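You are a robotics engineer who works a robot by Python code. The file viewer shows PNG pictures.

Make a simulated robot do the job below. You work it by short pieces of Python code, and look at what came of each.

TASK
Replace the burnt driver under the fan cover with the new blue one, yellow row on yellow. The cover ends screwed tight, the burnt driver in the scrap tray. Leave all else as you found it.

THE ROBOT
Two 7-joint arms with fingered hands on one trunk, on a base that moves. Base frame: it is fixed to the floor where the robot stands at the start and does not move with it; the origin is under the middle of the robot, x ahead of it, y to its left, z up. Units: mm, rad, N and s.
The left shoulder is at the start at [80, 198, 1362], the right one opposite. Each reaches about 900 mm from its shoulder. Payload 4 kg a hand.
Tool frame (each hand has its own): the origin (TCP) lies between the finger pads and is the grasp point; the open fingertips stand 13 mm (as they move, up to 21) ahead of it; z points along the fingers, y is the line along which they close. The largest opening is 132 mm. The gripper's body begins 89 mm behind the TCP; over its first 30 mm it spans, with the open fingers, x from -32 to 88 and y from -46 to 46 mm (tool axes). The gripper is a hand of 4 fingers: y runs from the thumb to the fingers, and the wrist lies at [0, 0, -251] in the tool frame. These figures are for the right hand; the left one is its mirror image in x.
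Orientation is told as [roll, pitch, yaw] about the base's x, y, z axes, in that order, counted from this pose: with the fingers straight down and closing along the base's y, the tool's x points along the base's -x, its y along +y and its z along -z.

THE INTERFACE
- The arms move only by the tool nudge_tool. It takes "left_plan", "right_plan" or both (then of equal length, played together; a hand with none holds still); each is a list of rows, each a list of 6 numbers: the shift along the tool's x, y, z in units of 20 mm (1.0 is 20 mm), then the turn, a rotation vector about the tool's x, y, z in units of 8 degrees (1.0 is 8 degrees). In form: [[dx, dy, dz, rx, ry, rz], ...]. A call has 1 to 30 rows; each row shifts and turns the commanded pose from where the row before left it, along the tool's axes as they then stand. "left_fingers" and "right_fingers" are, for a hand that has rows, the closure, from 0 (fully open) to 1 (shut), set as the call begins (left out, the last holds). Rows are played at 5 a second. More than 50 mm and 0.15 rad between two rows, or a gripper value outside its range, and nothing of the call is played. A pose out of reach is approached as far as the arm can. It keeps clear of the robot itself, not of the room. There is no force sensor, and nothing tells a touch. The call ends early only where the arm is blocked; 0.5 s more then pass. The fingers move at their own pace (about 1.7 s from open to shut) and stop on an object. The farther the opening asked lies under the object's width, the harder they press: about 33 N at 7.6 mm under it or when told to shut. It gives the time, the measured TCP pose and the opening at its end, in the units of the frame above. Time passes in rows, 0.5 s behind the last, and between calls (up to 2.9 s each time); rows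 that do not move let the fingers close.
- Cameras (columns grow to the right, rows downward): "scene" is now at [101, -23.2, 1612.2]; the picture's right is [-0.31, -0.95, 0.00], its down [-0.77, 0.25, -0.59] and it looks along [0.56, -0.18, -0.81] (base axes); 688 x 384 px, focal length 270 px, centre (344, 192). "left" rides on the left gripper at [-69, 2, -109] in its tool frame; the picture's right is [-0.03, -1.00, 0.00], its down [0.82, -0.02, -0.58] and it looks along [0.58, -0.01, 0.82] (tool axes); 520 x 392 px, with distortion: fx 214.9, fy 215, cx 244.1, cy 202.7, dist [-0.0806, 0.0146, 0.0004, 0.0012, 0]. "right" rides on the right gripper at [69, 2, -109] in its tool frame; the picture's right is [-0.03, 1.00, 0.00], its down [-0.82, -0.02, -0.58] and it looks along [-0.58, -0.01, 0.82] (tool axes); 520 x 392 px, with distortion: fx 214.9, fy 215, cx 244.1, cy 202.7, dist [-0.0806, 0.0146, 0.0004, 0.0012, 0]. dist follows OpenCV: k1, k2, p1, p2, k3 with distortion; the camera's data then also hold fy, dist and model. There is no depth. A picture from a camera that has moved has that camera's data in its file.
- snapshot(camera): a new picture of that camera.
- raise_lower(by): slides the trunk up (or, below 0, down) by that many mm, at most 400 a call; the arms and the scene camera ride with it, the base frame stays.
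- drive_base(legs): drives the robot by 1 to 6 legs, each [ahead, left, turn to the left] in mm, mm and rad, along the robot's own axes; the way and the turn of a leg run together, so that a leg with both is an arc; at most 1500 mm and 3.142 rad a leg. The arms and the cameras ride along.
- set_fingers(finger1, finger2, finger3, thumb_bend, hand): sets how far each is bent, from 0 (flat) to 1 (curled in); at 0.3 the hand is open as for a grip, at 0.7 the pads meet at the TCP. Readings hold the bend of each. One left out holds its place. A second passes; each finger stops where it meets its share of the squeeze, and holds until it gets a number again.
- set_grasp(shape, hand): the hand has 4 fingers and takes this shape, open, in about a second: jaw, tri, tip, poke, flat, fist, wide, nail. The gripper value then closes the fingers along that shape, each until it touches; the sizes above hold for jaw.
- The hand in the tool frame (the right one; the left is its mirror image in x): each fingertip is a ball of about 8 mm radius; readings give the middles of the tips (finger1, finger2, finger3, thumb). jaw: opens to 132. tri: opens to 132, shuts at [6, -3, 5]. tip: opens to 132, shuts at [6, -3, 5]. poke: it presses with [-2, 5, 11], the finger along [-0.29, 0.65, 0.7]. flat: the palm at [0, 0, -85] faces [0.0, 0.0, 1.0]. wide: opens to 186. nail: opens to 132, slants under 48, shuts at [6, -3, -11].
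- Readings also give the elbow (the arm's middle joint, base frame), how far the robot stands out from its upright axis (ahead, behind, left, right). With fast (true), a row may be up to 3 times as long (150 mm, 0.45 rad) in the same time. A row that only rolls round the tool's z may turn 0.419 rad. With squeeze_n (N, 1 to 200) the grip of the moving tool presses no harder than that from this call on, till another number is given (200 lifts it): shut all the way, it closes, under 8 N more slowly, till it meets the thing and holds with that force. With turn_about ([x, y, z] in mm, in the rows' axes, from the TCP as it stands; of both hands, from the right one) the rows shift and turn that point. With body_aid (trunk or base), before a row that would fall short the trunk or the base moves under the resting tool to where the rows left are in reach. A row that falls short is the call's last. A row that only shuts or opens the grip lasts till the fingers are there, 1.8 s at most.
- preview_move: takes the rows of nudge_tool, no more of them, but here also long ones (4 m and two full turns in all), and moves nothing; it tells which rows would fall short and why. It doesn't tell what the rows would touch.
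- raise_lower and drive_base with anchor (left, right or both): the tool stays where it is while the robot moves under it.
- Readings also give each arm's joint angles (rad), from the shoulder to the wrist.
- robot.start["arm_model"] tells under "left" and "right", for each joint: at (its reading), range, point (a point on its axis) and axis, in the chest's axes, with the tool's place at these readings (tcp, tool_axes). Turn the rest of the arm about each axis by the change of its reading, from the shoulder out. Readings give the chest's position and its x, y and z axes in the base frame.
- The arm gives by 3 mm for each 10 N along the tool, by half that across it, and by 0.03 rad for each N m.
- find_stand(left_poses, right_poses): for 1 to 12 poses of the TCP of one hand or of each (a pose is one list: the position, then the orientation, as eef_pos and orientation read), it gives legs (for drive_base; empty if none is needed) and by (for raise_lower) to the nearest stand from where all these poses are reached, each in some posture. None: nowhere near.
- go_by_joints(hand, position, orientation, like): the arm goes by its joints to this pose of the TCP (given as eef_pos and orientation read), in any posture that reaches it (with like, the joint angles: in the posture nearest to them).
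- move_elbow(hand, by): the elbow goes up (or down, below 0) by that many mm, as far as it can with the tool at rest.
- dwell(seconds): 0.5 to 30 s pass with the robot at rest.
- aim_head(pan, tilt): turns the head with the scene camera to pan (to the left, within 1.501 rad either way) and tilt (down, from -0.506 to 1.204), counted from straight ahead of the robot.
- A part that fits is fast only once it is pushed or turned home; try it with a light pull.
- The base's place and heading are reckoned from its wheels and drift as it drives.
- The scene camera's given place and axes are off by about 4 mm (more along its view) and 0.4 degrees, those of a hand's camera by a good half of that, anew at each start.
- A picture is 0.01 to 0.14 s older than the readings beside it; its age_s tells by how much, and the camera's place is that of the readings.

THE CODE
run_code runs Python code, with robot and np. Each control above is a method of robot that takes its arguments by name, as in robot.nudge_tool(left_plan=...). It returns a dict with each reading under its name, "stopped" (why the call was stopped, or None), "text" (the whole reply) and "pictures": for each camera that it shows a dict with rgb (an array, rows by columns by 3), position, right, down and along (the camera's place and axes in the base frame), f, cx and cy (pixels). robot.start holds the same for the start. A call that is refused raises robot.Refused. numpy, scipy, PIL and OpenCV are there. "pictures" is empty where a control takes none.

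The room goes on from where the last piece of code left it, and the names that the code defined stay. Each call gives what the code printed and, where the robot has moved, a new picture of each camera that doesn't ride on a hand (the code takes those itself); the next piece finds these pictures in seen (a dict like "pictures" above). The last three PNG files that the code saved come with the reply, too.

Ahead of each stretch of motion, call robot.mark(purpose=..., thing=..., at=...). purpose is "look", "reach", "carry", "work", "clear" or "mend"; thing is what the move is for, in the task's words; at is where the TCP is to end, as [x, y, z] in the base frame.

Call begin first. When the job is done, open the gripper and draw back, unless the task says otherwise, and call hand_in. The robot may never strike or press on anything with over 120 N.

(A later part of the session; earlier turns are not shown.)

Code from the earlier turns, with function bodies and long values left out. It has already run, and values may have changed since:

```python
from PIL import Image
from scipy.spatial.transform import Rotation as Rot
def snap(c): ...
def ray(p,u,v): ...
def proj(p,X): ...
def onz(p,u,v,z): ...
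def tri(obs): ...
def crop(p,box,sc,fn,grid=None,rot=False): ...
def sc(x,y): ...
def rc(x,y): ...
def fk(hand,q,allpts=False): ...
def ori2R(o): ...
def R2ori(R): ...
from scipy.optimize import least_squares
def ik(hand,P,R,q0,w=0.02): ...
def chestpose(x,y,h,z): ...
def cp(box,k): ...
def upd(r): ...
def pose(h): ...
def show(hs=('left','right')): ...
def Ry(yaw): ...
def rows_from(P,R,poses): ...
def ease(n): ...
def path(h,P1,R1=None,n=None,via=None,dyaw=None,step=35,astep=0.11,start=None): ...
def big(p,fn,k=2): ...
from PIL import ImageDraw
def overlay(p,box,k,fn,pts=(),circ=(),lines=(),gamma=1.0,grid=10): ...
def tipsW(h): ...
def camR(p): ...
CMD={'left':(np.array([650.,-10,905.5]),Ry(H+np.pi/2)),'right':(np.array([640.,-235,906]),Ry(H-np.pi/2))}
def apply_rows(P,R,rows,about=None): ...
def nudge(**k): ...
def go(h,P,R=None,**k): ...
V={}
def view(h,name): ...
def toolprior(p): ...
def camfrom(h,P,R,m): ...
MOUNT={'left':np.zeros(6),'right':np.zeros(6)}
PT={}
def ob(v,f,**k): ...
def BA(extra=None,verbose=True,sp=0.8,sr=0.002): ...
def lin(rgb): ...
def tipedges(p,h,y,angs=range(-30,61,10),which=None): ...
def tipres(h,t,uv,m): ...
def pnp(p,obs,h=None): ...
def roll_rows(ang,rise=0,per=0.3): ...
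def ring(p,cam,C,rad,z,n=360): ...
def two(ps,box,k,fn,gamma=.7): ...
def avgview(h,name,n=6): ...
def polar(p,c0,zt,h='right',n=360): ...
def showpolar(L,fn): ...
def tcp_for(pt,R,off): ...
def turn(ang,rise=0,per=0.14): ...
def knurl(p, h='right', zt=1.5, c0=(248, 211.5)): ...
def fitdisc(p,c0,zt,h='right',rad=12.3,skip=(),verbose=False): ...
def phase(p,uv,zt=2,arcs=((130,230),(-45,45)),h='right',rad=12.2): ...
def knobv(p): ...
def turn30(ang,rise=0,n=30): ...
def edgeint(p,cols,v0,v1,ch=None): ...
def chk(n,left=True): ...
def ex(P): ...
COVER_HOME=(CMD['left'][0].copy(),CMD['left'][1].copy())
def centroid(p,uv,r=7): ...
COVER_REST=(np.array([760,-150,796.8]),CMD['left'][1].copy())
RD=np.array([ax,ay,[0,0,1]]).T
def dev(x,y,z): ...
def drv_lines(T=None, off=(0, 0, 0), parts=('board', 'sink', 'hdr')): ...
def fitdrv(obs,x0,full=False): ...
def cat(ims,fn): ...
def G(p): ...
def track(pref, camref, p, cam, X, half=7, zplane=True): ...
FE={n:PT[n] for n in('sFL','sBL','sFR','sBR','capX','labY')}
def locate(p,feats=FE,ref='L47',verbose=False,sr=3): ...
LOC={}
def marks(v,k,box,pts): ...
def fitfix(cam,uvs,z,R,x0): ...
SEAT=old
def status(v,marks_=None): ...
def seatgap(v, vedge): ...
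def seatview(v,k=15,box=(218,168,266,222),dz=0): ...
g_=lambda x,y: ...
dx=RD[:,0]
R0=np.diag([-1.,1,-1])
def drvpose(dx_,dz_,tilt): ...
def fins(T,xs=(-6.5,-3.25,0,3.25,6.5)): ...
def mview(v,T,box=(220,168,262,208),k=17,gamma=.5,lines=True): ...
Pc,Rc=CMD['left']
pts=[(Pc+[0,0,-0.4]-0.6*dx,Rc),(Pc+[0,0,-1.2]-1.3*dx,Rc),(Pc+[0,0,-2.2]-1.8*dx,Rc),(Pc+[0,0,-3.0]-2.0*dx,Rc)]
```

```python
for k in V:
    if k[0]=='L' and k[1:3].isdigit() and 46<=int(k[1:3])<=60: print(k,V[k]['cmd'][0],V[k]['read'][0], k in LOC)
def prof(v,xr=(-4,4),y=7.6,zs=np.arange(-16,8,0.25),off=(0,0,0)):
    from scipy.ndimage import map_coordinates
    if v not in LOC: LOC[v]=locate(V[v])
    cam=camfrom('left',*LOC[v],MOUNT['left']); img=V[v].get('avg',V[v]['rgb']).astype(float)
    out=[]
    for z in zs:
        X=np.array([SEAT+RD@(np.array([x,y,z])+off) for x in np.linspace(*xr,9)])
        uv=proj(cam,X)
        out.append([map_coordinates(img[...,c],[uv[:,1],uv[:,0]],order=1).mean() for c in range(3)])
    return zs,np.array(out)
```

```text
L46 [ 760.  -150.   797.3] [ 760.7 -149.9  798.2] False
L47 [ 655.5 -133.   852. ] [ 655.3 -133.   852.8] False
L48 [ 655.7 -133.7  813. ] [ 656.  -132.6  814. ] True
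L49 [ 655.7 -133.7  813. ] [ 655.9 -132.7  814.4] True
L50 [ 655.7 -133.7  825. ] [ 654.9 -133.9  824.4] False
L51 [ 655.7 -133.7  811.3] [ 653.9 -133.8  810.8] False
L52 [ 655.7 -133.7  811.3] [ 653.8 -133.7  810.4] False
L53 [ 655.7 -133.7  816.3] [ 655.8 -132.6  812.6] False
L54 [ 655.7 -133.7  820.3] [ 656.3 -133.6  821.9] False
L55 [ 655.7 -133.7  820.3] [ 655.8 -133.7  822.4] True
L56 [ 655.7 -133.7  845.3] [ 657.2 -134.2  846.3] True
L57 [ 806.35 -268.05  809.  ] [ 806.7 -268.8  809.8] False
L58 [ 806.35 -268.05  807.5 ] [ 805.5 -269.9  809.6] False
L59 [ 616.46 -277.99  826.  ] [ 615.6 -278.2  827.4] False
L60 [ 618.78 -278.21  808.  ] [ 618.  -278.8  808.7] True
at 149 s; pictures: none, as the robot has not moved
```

```python
for v in['L50','L48']:
    LOC[v]=locate(V[v],verbose=True); print(v,LOC[v][0])
print(locate(V['L76'],verbose=True)[0])
def rect(v,xs=np.arange(-14,14,.05),zs=np.arange(-16,24,0.05),y=7.6,gamma=.5,off=(0,0,0)):
    import cv2
    if v not in LOC: LOC[v]=locate(V[v])
    cam=camfrom('left',*LOC[v],MOUNT['left']); img=V[v].get('avg',V[v]['rgb']).astype(np.float32)
    XX,ZZ=np.meshgrid(xs,zs[::-1]); X=SEAT+(np.stack([XX.ravel(),np.full(XX.size,y),ZZ.ravel()],1)+off)@RD.T
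    uv=proj(cam,X).astype(np.float32).reshape(*XX.shape,2)
    o=cv2.remap(img,uv[...,0],uv[...,1],cv2.INTER_CUBIC).clip(0,255)
    im=Image.fromarray((255*(o/255)**gamma).astype(np.uint8)); d=ImageDraw.Draw(im)
    for z in range(-14,24,2):
        yy=(zs[-1]-z)/0.05; d.line([(0,yy),(25 if z else im.width,yy)],fill=(0,255,0)); d.text((28,yy-5),str(z),fill=(0,255,255))
    return im
cat([rect('L50'),rect('L76'),rect('L74')],'a.png')
for v in['L50','L76']:
    zs,c=prof(v,xr=(-8,8),zs=np.arange(-6,5,0.5)); print(v,[(float(z),int(a[0]-a[2]),int(a[1])) for z,a in zip(zs,c)])
```

```text
{'sFL': 0.09, 'sBL': 0.05, 'sFR': 0.04, 'sBR': 0.13, 'capX': 0.13, 'labY': 0.27, 'labX': 0.04, 'post': 0.11}
L50 [ 654.69 -133.7   824.23]
{'sFL': 0.13, 'sBL': 0.11, 'sFR': 0.24, 'sBR': 0.18, 'capX': 0.14, 'labY': 0.24, 'labX': 0.1, 'post': 0.37}
L48 [ 654.98 -132.84  813.34]
skip sFR 0.78
skip sBR 0.78
{'sFL': 0.13, 'sBL': 0.02, 'capX': 0.17, 'labY': 0.17, 'labX': 0.11, 'post': 0.38}
[ 653.06 -133.57  826.72]
L50 [(-6.0, 32, 34), (-5.5, 32, 35), (-5.0, 32, 37), (-4.5, 32, 38), (-4.0, 31, 38), (-3.5, 30, 38), (-3.0, 28, 37), (-2.5, 26, 36), (-2.0, 23, 33), (-1.5, 19, 31), (-1.0, 16, 28), (-0.5, 12, 26), (0.0, 9, 24), (0.5, 7, 22), (1.0, 5, 22), (1.5, 4, 23), (2.0, 3, 23), (2.5, 3, 23), (3.0, 3, 22), (3.5, 3, 21), (4.0, 3, 20), (4.5, 3, 18)]
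L76 [(-6.0, 35, 32), (-5.5, 35, 34), (-5.0, 35, 36), (-4.5, 35, 38), (-4.0, 34, 38), (-3.5, 33, 39), (-3.0, 32, 39), (-2.5, 30, 38), (-2.0, 27, 35), (-1.5, 24, 32), (-1.0, 20, 30), (-0.5, 15, 27), (0.0, 11, 24), (0.5, 6, 22), (1.0, 2, 22), (1.5, 0, 22), (2.0, -4, 22), (2.5, -6, 23), (3.0, -9, 24), (3.5, -11, 25), (4.0, -13, 25), (4.5, -15, 25)]
at 149 s; pictures: a.png
```

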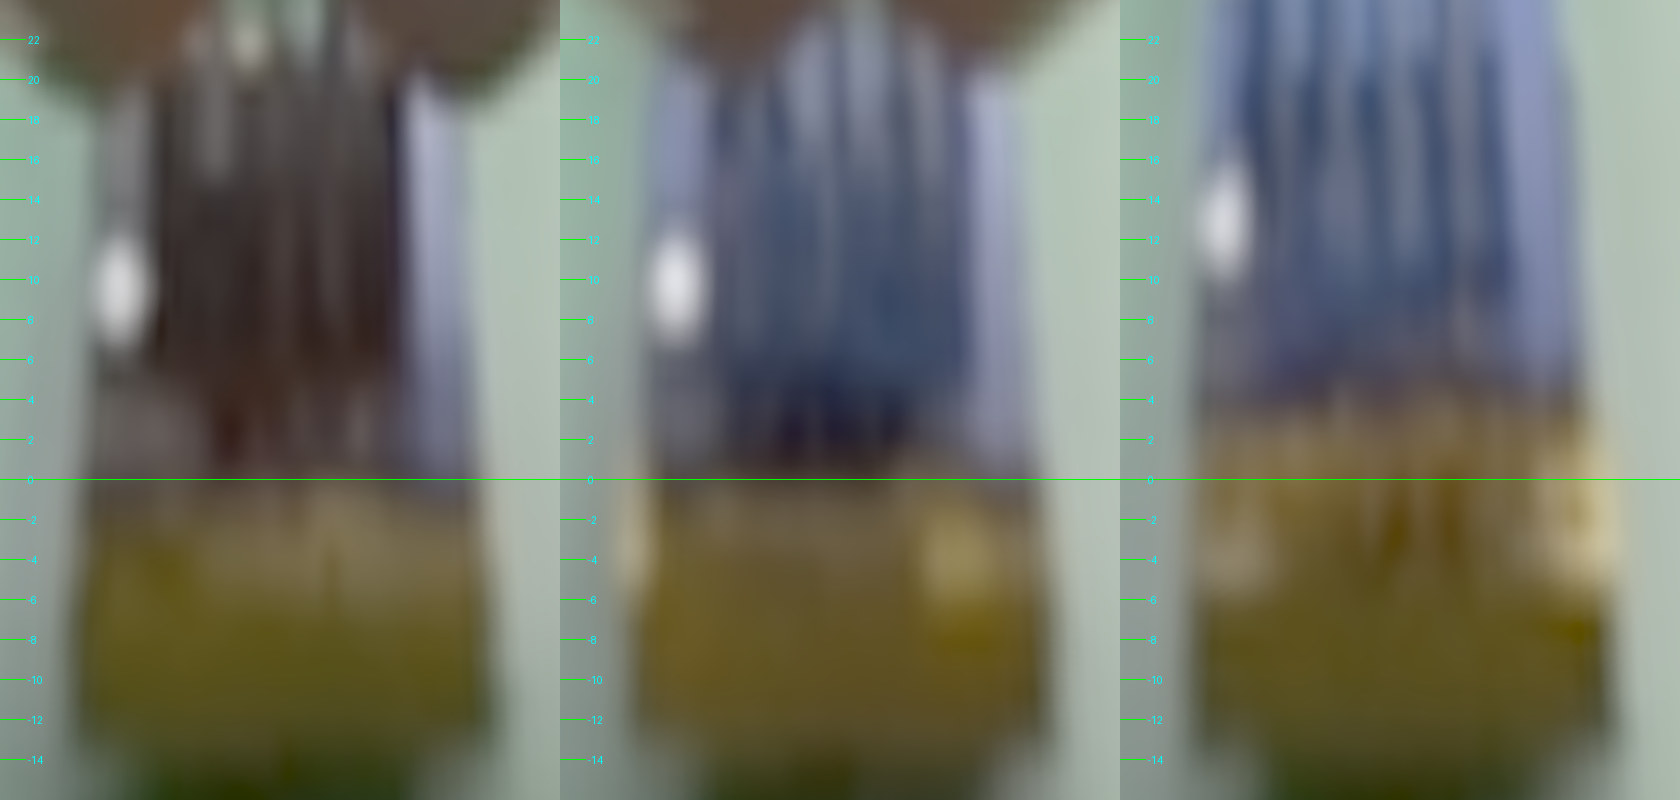

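```python
Pc,Rc=CMD['left']
robot.mark(purpose='work',thing='new blue driver: last firm press home',at=[654.7,-134.0,816.0])
pts=[(Pc+[0,0,-1.2]+0.1*dx,Rc),(Pc+[0,0,-3.2]+0.35*dx,Rc),(Pc+[0,0,-4.5]+0.5*dx,Rc)]
r=nudge(left_plan=rows_from(Pc,Rc,pts))
p=avgview('left','L77',8)
status('L77'); show(['left'])
cat([rect('L50'),rect('L76'),rect('L77')],'a.png')
for v in['L77']:
    zs,c=prof(v,xr=(-8,8),zs=np.arange(-6,5,0.5)); print(v,[(float(z),int(a[0]-a[2]),int(a[1])) for z,a in zip(zs,c)])
def potz(v):
    cam=camfrom('left',*LOC[v],MOUNT['left']); img=V[v].get('avg',V[v]['rgb']).astype(float).mean(2)
    uv=proj(cam,SEAT+RD@np.array([-8.6,2.7,1.6]))[0]; u0,v0=int(round(uv[0])),int(round(uv[1]))
    w=img[v0-5:v0+6,u0-2:u0+5]; w=np.clip(w-0.6*w.max(),0,None); yy,xx=np.mgrid[v0-5:v0+6,u0-2:u0+5]
    c=np.array([(w*xx).sum(),(w*yy).sum()])/w.sum()
    return least_squares(lambda d:proj(cam,SEAT+RD@np.array([-8.6+d[0],2.7,1.6+d[1]]))[0]-c,[0,0.]).x
for v in['L50','L74','L75','L76','L77']: print(v,potz(v))
```

```text
left cmd [ 654.7  -133.98  816.  ] yaw 1.493 read-cmd [ 1.7   0.38 10.7 ] mrad [-11.74  -9.13   2.26] w 180.6
L77 tcp [ 655.77 -133.83  825.87] cmd [ 654.7  -133.98  816.  ] driver->seat (dev) [ -0.13   0.07 -11.79] rot [9.34 6.05 0.6 ]
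left [656.4, -133.6, 826.7] [-0.01, 0.011, 1.495] w 180.6 q [-0.271, -0.363, 0.817, 1.473, 2.19, 2.468, -0.675] 
   tips [[-18.2, 96.4, -7.6], [17.8, 5.5, 4.0], [18.4, -6.1, 4.5], [-18.5, -98.8, -9.8]] bend [0.08, 0.71, 0.71, 0.15]
stopped None t 149.7 chest [233.5, -198.9, 1296.7]
L77 [(-6.0, 37, 35), (-5.5, 37, 37), (-5.0, 37, 39), (-4.5, 36, 40), (-4.0, 34, 39), (-3.5, 32, 37), (-3.0, 29, 35), (-2.5, 25, 32), (-2.0, 20, 28), (-1.5, 16, 25), (-1.0, 12, 23), (-0.5, 7, 21), (0.0, 3, 19), (0.5, 0, 20), (1.0, -2, 21), (1.5, -5, 21), (2.0, -7, 22), (2.5, -9, 22), (3.0, -10, 22), (3.5, -12, 22), (4.0, -13, 22), (4.5, -15, 22)]
L50 [0.08 0.21]
L74 [-0.68  3.06]
L75 [1.23 4.37]
L76 [-0.02  0.33]
L77 [ 0.11 -0.07]
at 150 s; pictures: scene, a.png
```

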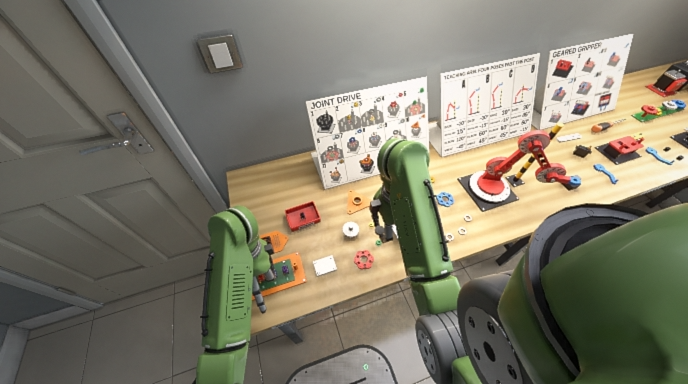

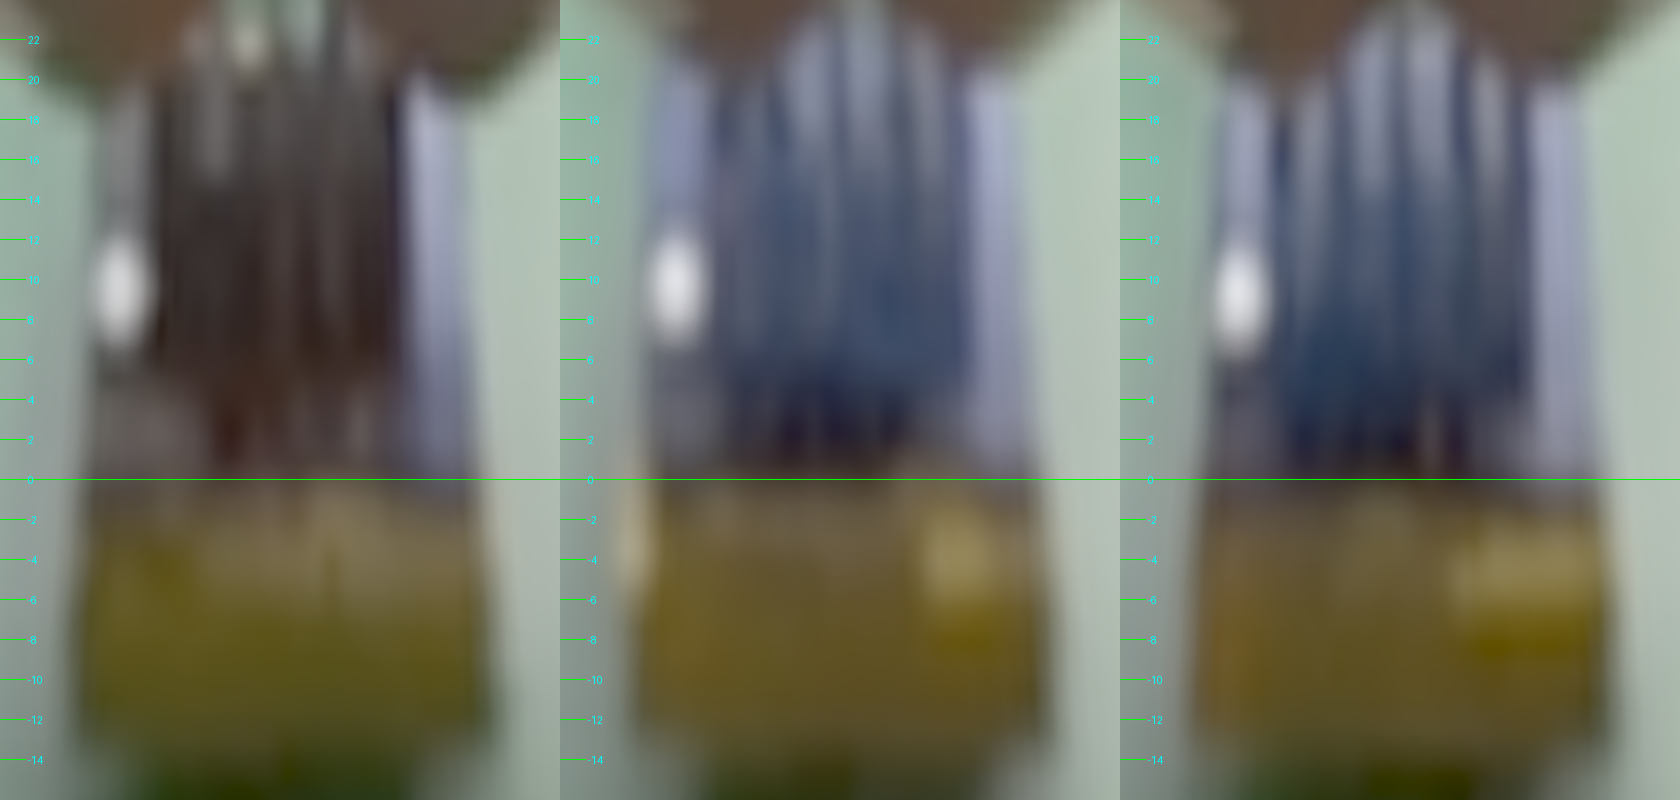

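```python
Pc,Rc=CMD['left']
robot.mark(purpose='clear',thing='new blue driver: lift off',at=[655.5,-133.6,852])
r=nudge(left_plan=go('left',[655.5,-133.6,852],Ry(1.496),n=5))
p=avgview('left','L78',8)
status('L78'); show(['left'])
LOC['L47']=locate(V['L47'])
cat([rect('L47'),rect('L78')],'a.png')
for v in['L47','L78']: print(v,potz(v))
two([V['L47'],V['L78']],(200,120,290,250),7,'b.png',gamma=.6)
big(p,'c.png')
print(COVER_REST,COVER_HOME)
```

```text
left cmd [ 655.5 -133.6  852. ] yaw 1.496 read-cmd [ 0.5 -0.1 -0.1] mrad [-2.99  0.23 -2.  ] w 180.6
L78 tcp [ 654.87 -133.48  851.93] cmd [ 655.5 -133.6  852. ] driver->seat (dev) [  0.86  -0.36 -37.71] rot [ 0.55  0.37 -0.98]
left [656.0, -133.7, 851.9] [0.0, 0.003, 1.494] w 180.6 q [-0.278, -0.407, 0.948, 1.435, 2.08, 2.599, -0.777] 
   tips [[-18.2, 96.4, -7.6], [18.3, 8.5, 4.1], [17.4, -6.5, 4.2], [-18.5, -98.8, -9.8]] bend [0.08, 0.7, 0.71, 0.15]
stopped None t 151.2 chest [235.7, -200.6, 1297.1]
L47 [-0.07  0.17]
L78 [ 0.09 -0.44]
(array([ 760. , -150. ,  796.8]), array([[-0.07, -1.  ,  0.  ],
       [-1.  ,  0.07,  0.  ],
       [ 0.  ,  0.  , -1.  ]])) (array([ 654.2, -151. ,  834. ]), array([[-0.07, -1.  ,  0.  ],
       [-1.  ,  0.07,  0.  ],
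       [ 0.  ,  0.  , -1.  ]]))
at 151 s; pictures: scene, a.png, b.png, c.png
```

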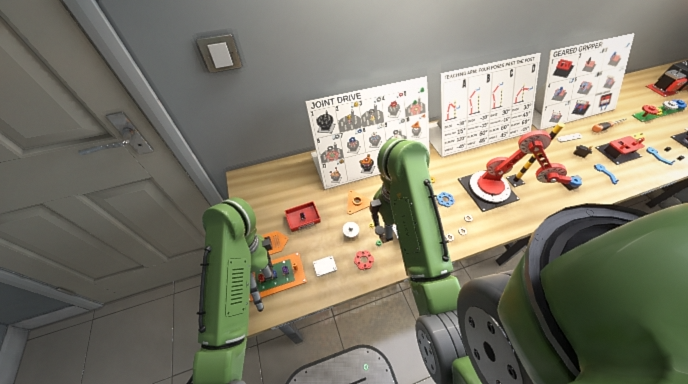

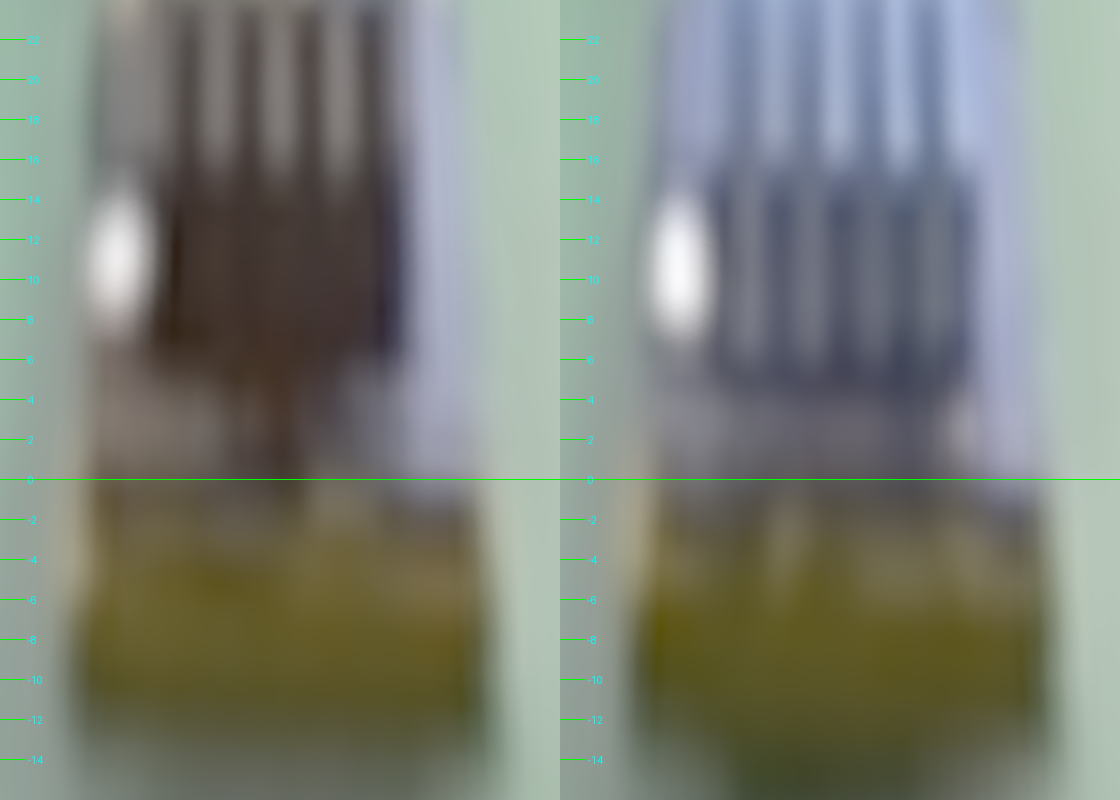

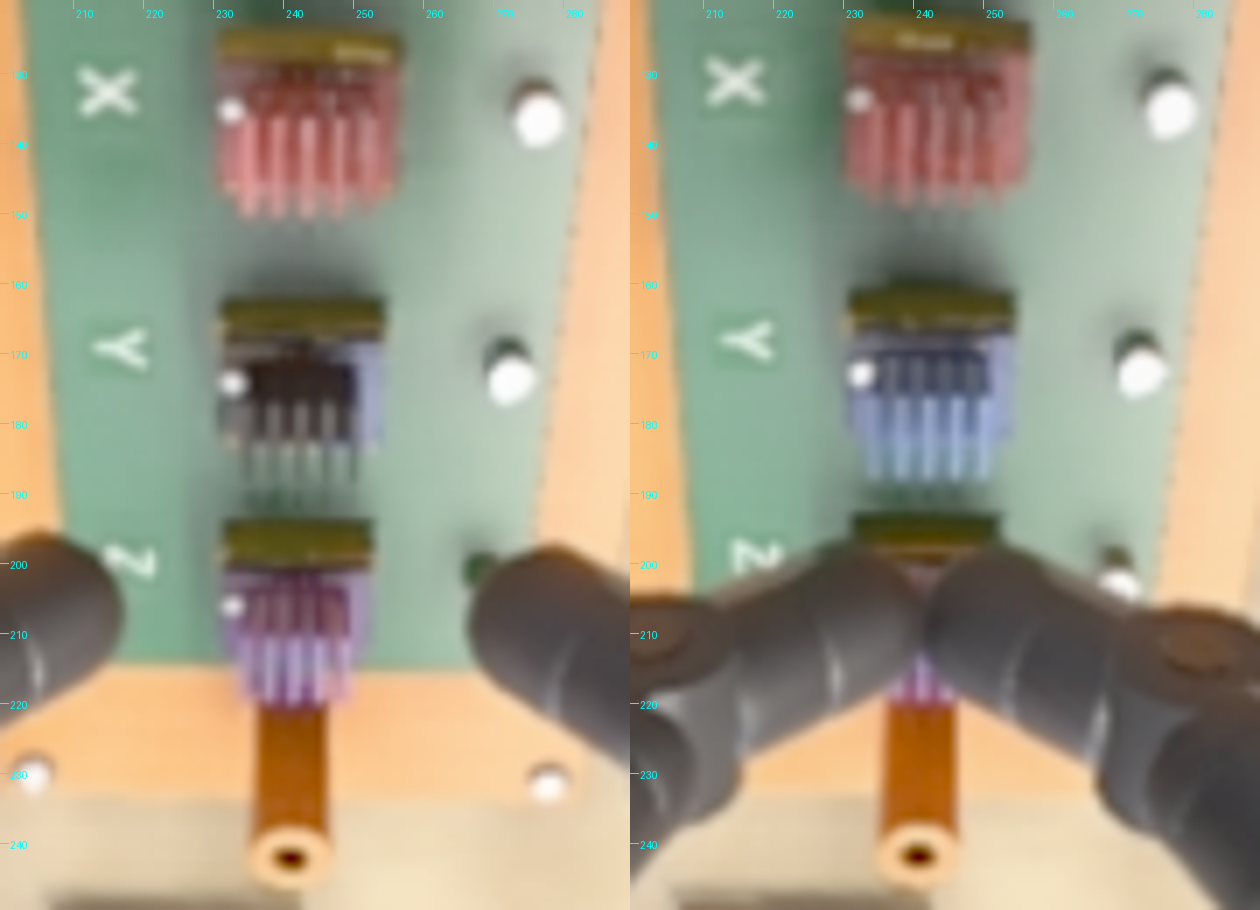

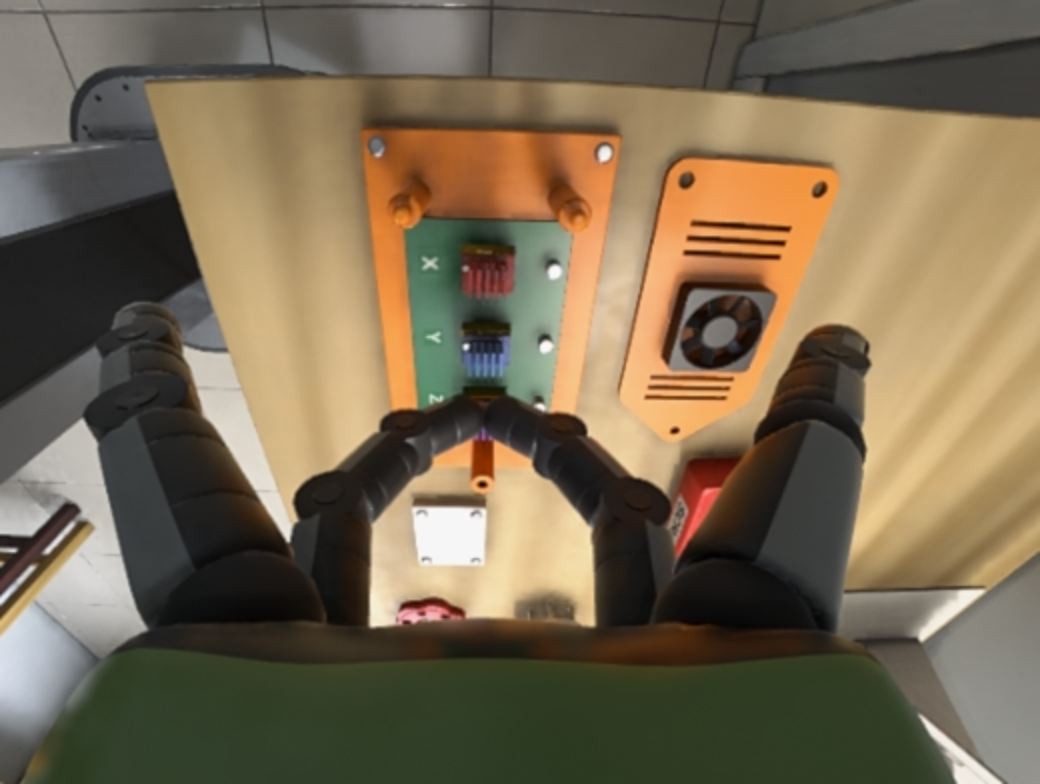

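```python
for v in ['L41','L42','L43','L44','L45','L46']:
    if v in V: print(v,V[v]['cmd'][0],V[v]['read'][0],V[v]['tips'].tolist())
print([k for k in PT]); 
two([V['L47'],V['L78']],(300,70,430,230),5,'a.png',gamma=.8)
cat([Image.fromarray(V[v]['rgb']) for v in ['L42','L45','L46']],'b.png')
print(FE)
```

```text
L41 [ 654.2 -151.   833.5] [ 652.7 -150.6  836.3] [[-18.3, 32.1, 5.4], [18.1, 31.9, 5.2], [17.7, -30.8, 4.7], [-18.0, -31.9, 4.7]]
L42 [ 654.2 -151.   834. ] [ 653.2 -150.8  835.9] [[-18.1, 26.7, 4.2], [18.4, 24.4, 4.5], [17.7, -24.3, 4.0], [-17.6, -24.0, 4.9]]
L43 [ 654.2 -151.   846. ] [ 653.2 -150.7  847.1] [[-18.1, 26.7, 4.2], [18.4, 24.4, 4.5], [17.7, -24.3, 4.0], [-17.6, -24.0, 4.9]]
L44 [ 760. -150.  800.] [ 760.8 -148.8  800.7] [[-18.1, 26.7, 4.2], [18.4, 24.4, 4.5], [17.7, -24.3, 4.0], [-17.6, -24.0, 4.9]]
L45 [ 760.  -150.   793.8] [ 761.2 -150.   797.7] [[-18.1, 26.7, 4.2], [18.1, 26.2, 3.9], [17.7, -24.3, 4.0], [-17.6, -24.0, 4.9]]
L46 [ 760.  -150.   797.3] [ 760.7 -149.9  798.2] [[-18.2, 29.0, 4.6], [17.9, 28.8, 4.8], [18.2, -28.2, 5.1], [-18.1, -27.6, 5.1]]
['knob', 'hub', 'sFR', 'sFL', 'pinF', 's6F', 's4F', 's1F', 's3F', 'pBL', 'pFL', 'pFR', 'pBR', 'pinB', 's6B', 'sBR', 's4B', 'sBL', 's1B', 's3B', 'hole', 'capX', 'labY', 'labZ', 'XbFL', 'XbBL', 'XbBR', 'Xf3L', 'Xf3R', 'Xf5L', 'Xf2L', 'Xf2R', 'Xf4L', 'Xf4R', 'XsBL', 'YbFL', 'Yf2L', 'Yf3L', 'Yf4L', 'Yf3R', 'Yf5R', 'YsFL']
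{'sFL': array([617.8 , -71.13, 783.51]), 'sBL': array([701.96, -77.11, 783.53]), 'sFR': array([ 606.21, -225.26,  783.52]), 'sBR': array([ 690.23, -231.69,  783.52]), 'capX': array([ 683.6, -119.5,  791.2]), 'labY': array([ 630.08, -149.03,  785.3 ]), 'labX': array([ 632.76, -115.06,  785.3 ]), 'post': array([ 649.2, -215. ,  815.7])}
at 151 s; pictures: a.png, b.png
```

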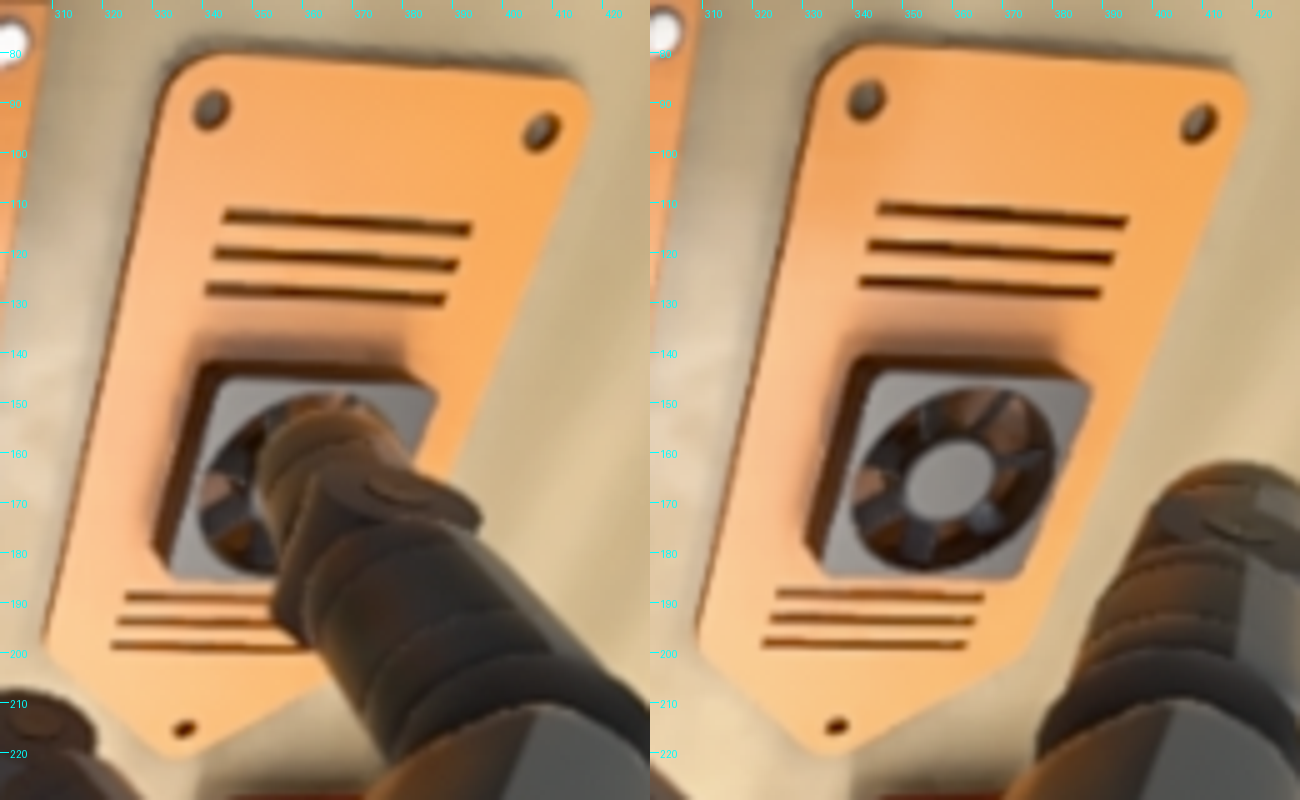

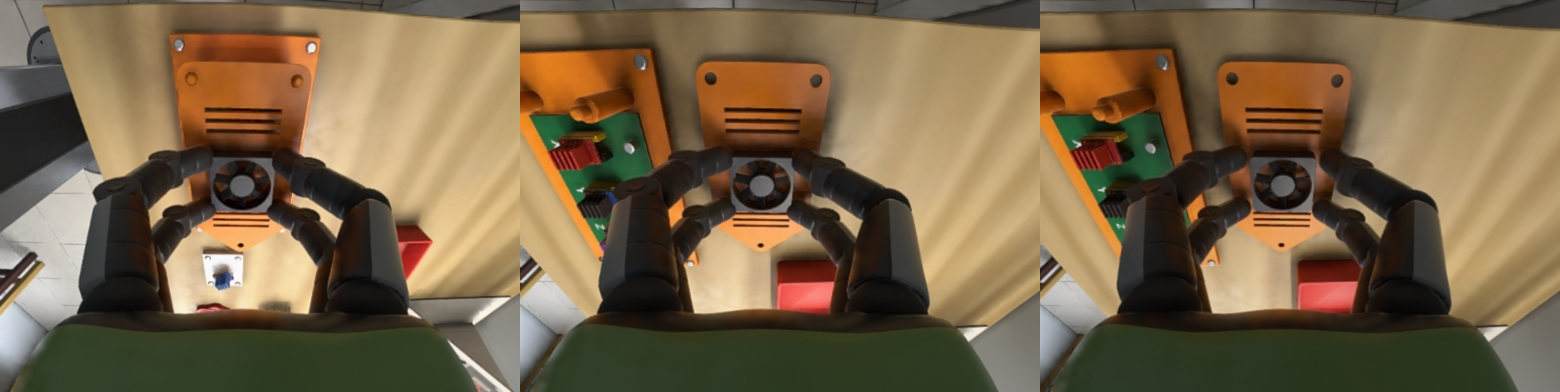

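```python
robot.mark(purpose='reach',thing='fan cover on the bench',at=[760,-150,796.8])
r=nudge(left_plan=go('left',[760,-150,822],Ry(1.496),n=9,via=[[700,-140,864],[760,-150,858]]),left_fingers=0.63)
p=avgview('left','L79',4); show(['left']); big(p,'a.png')
```

```text
left cmd [ 760. -150.  822.] yaw 1.496 read-cmd [0.3 0.9 0.3] mrad [-2.92  1.22 -2.  ] w 49.1
left [760.3, -149.1, 822.3] [0.001, 0.003, 1.494] w 49.1 q [-0.227, 0.068, 0.63, 1.166, 2.251, 2.374, -0.654] 
   tips [[-18.0, 33.2, 4.8], [17.4, 31.9, 5.3], [17.6, -31.8, 4.7], [-17.5, -31.7, 4.9]] bend [0.55, 0.55, 0.55, 0.55]
stopped None t 153.4 chest [235.8, -200.5, 1294.2]
at 153 s; pictures: scene, a.png
```

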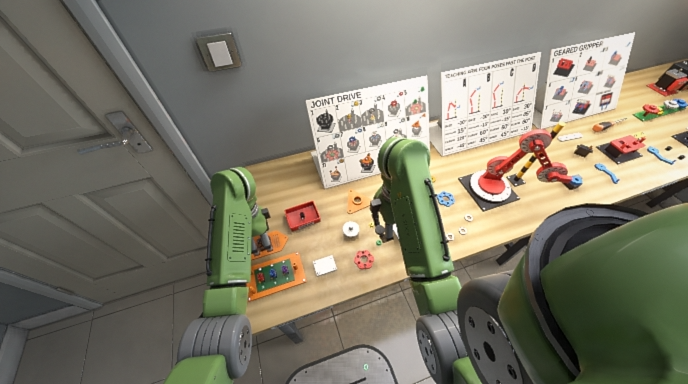

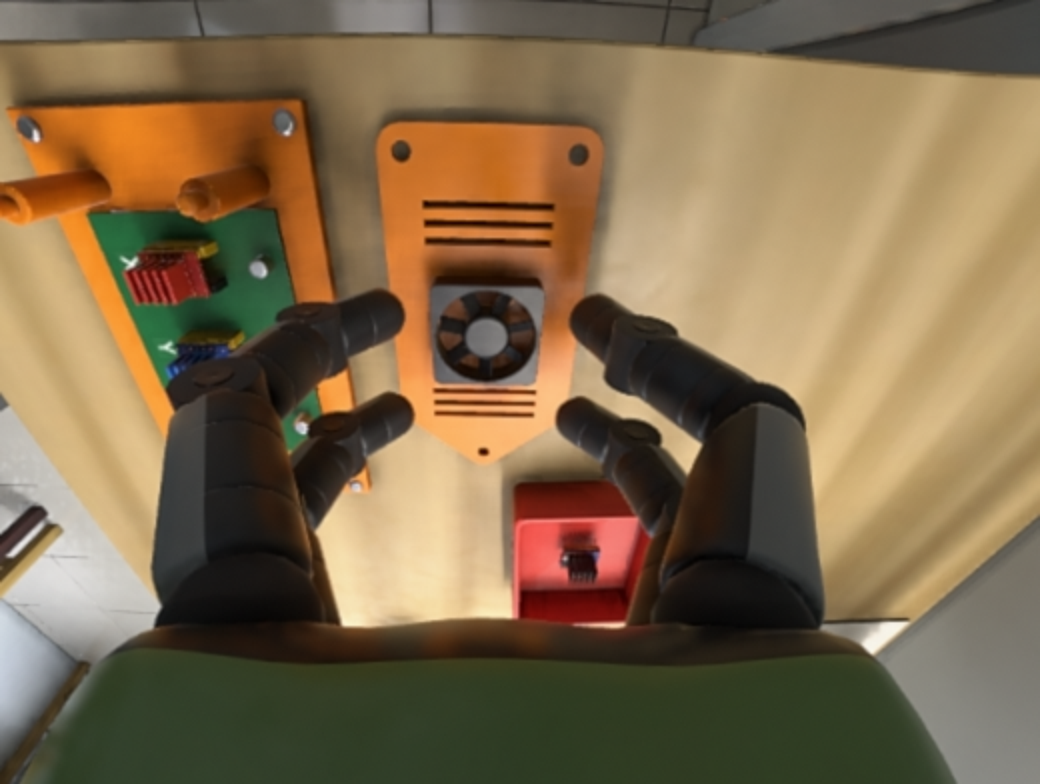

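```python
r=nudge(left_plan=go('left',[760,-150,797.0],Ry(1.496),n=4))
r=nudge(left_plan=[[0]*6]*3,left_fingers=1.0,squeeze_n=22)
p=avgview('left','L80',4); show(['left'])
two([V['L42'],V['L80']],(170,50,320,260),4,'a.png',gamma=.8)
```

```text
left cmd [ 760. -150.  797.] yaw 1.496 read-cmd [ 0.5 -0.4  2.3] mrad [-2.99  0.23 -3.  ] w 48.9
left cmd [ 760. -150.  797.] yaw 1.496 read-cmd [ 0.4 -0.3  1.9] mrad [-1.    0.08 -3.  ] w 35.0
left [760.4, -150.3, 798.9] [0.0, 0.001, 1.493] w 35.0 q [-0.229, 0.094, 0.548, 1.182, 2.302, 2.299, -0.604] 
   tips [[-17.9, 25.7, 5.3], [17.5, 25.1, 5.8], [18.3, -25.9, 4.6], [-17.8, -23.5, 6.2]] bend [0.59, 0.6, 0.6, 0.6]
stopped None t 155.6 chest [236.6, -200.2, 1287.3]
at 156 s; pictures: scene, a.png
```

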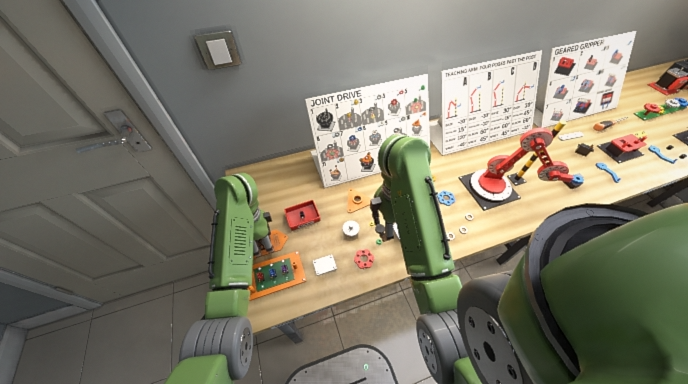

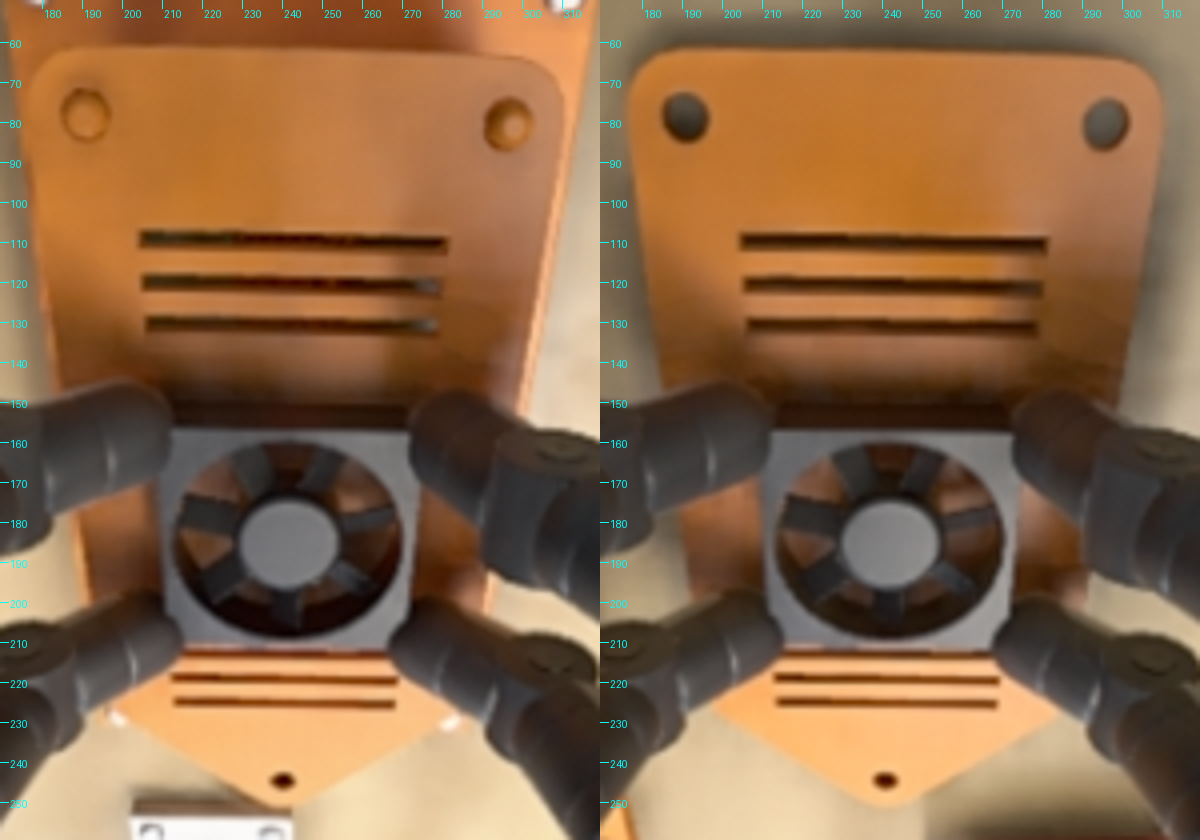

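```python
robot.mark(purpose='carry',thing='fan cover back onto its pins',at=[654.2,-151,834.0])
r=nudge(left_plan=go('left',[654.2,-151,846],Ry(1.496),n=11,via=[[764,-150,874],[670,-151,868]]))
p=avgview('left','L81',6); show(['left'])
two([V['L43'],V['L81']],(160,25,330,290),4,'a.png',gamma=.8)
two([V['L43'],V['L81']],(170,30,320,110),5,'b.png',gamma=.8)
```

```text
left cmd [ 654.2 -151.   846. ] yaw 1.496 read-cmd [0.7 0.6 0.6] mrad [-1.15 -1.92 -3.  ] w 34.8
left [654.9, -150.4, 846.6] [-0.002, 0.001, 1.493] w 34.8 q [-0.325, -0.365, 0.899, 1.443, 2.075, 2.604, -0.735] 
   tips [[-17.9, 25.7, 5.3], [17.5, 25.1, 5.8], [17.8, -24.8, 3.7], [-17.8, -23.5, 6.2]] bend [0.6, 0.6, 0.6, 0.6]
stopped None t 158.1 chest [235.3, -199.8, 1293.6]
at 158 s; pictures: scene, a.png, b.png
```

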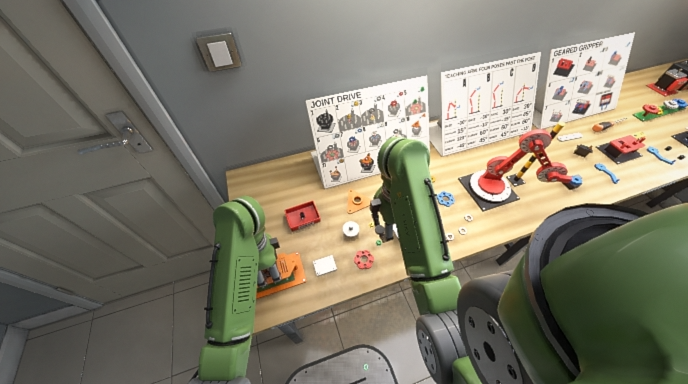

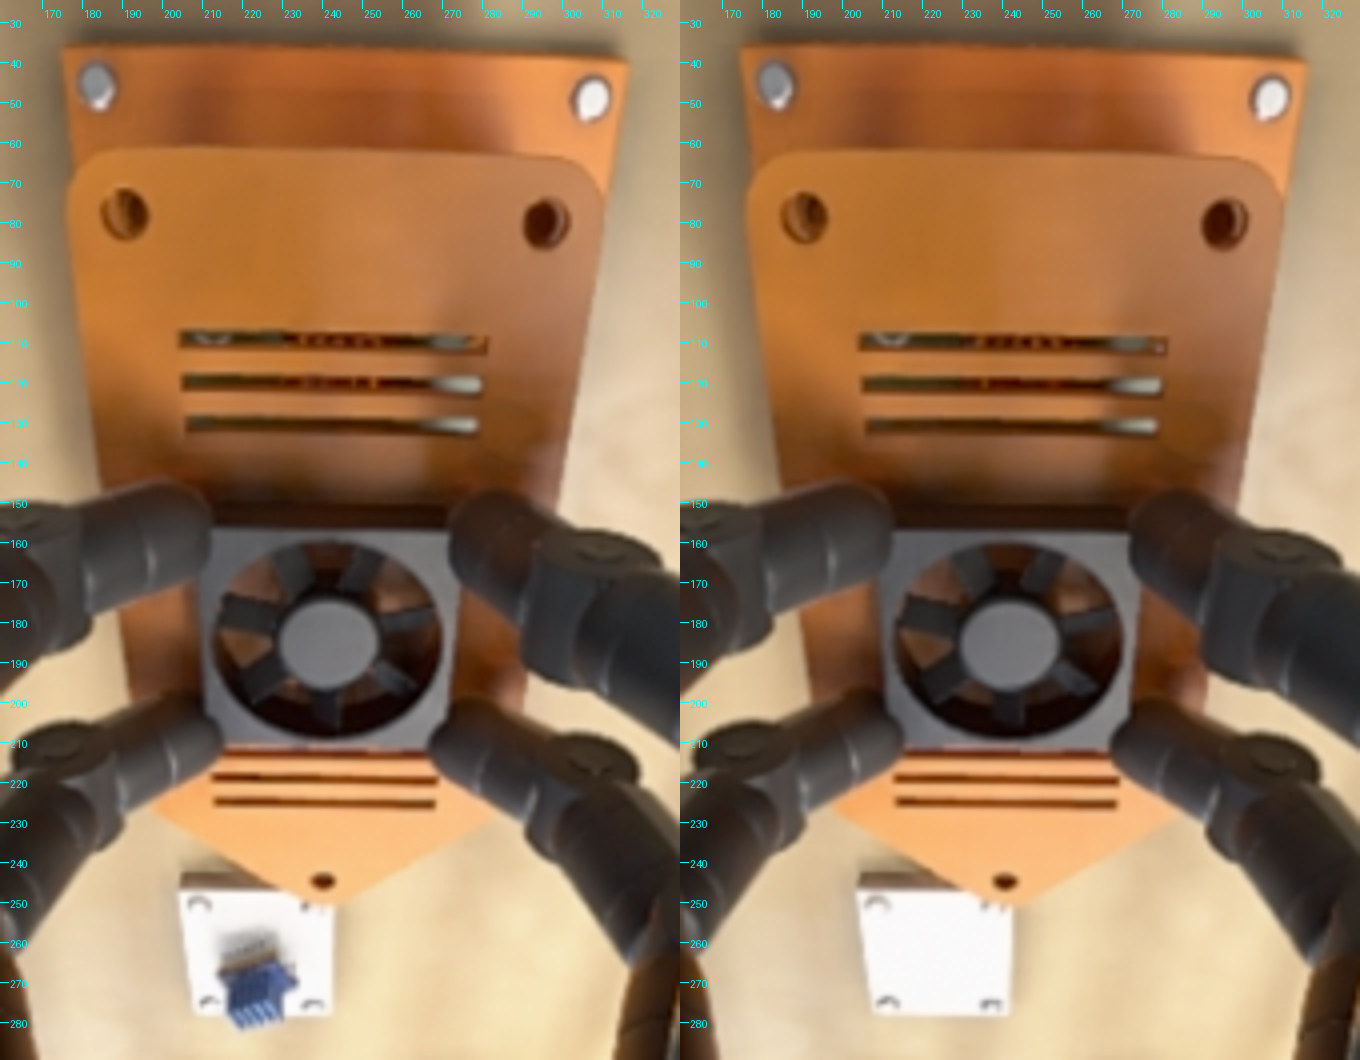

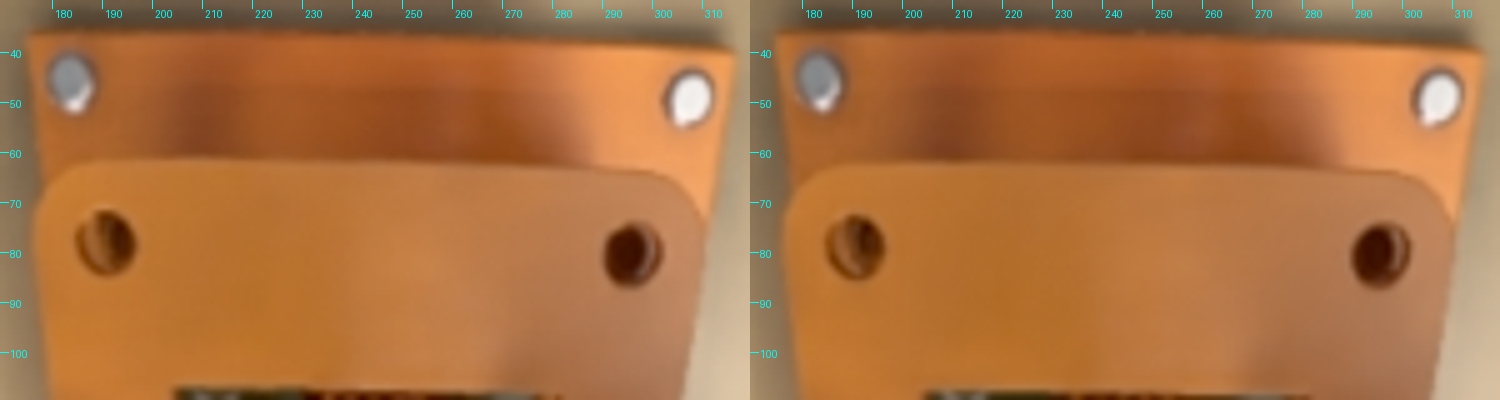

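```python
r=nudge(left_plan=go('left',[654.1,-150.7,833.5],Ry(1.496),n=6))
p=avgview('left','L82',6); show(['left'])
two([V['L42'],V['L82']],(160,25,330,290),4,'a.png',gamma=.8)
two([V['L42'],V['L82']],(170,30,320,110),5,'b.png',gamma=.8)
two([V['L42'],V['L82']],(220,230,260,260),16,'c.png',gamma=.6)
```

```text
left cmd [ 654.1 -150.7  833.5] yaw 1.496 read-cmd [-0.5 -0.5  2.8] mrad [-1.08 -0.92 -7.  ] w 35.0
left [653.6, -151.2, 836.3] [-0.001, 0.001, 1.489] w 35.0 q [-0.325, -0.349, 0.848, 1.461, 2.112, 2.557, -0.7] 
   tips [[-17.9, 25.7, 5.3], [17.5, 25.1, 5.8], [17.8, -24.8, 3.7], [-17.8, -23.5, 6.2]] bend [0.6, 0.6, 0.6, 0.6]
stopped None t 159.5 chest [235.9, -201.0, 1293.7]
at 159 s; pictures: scene, a.png, b.png, c.png
```

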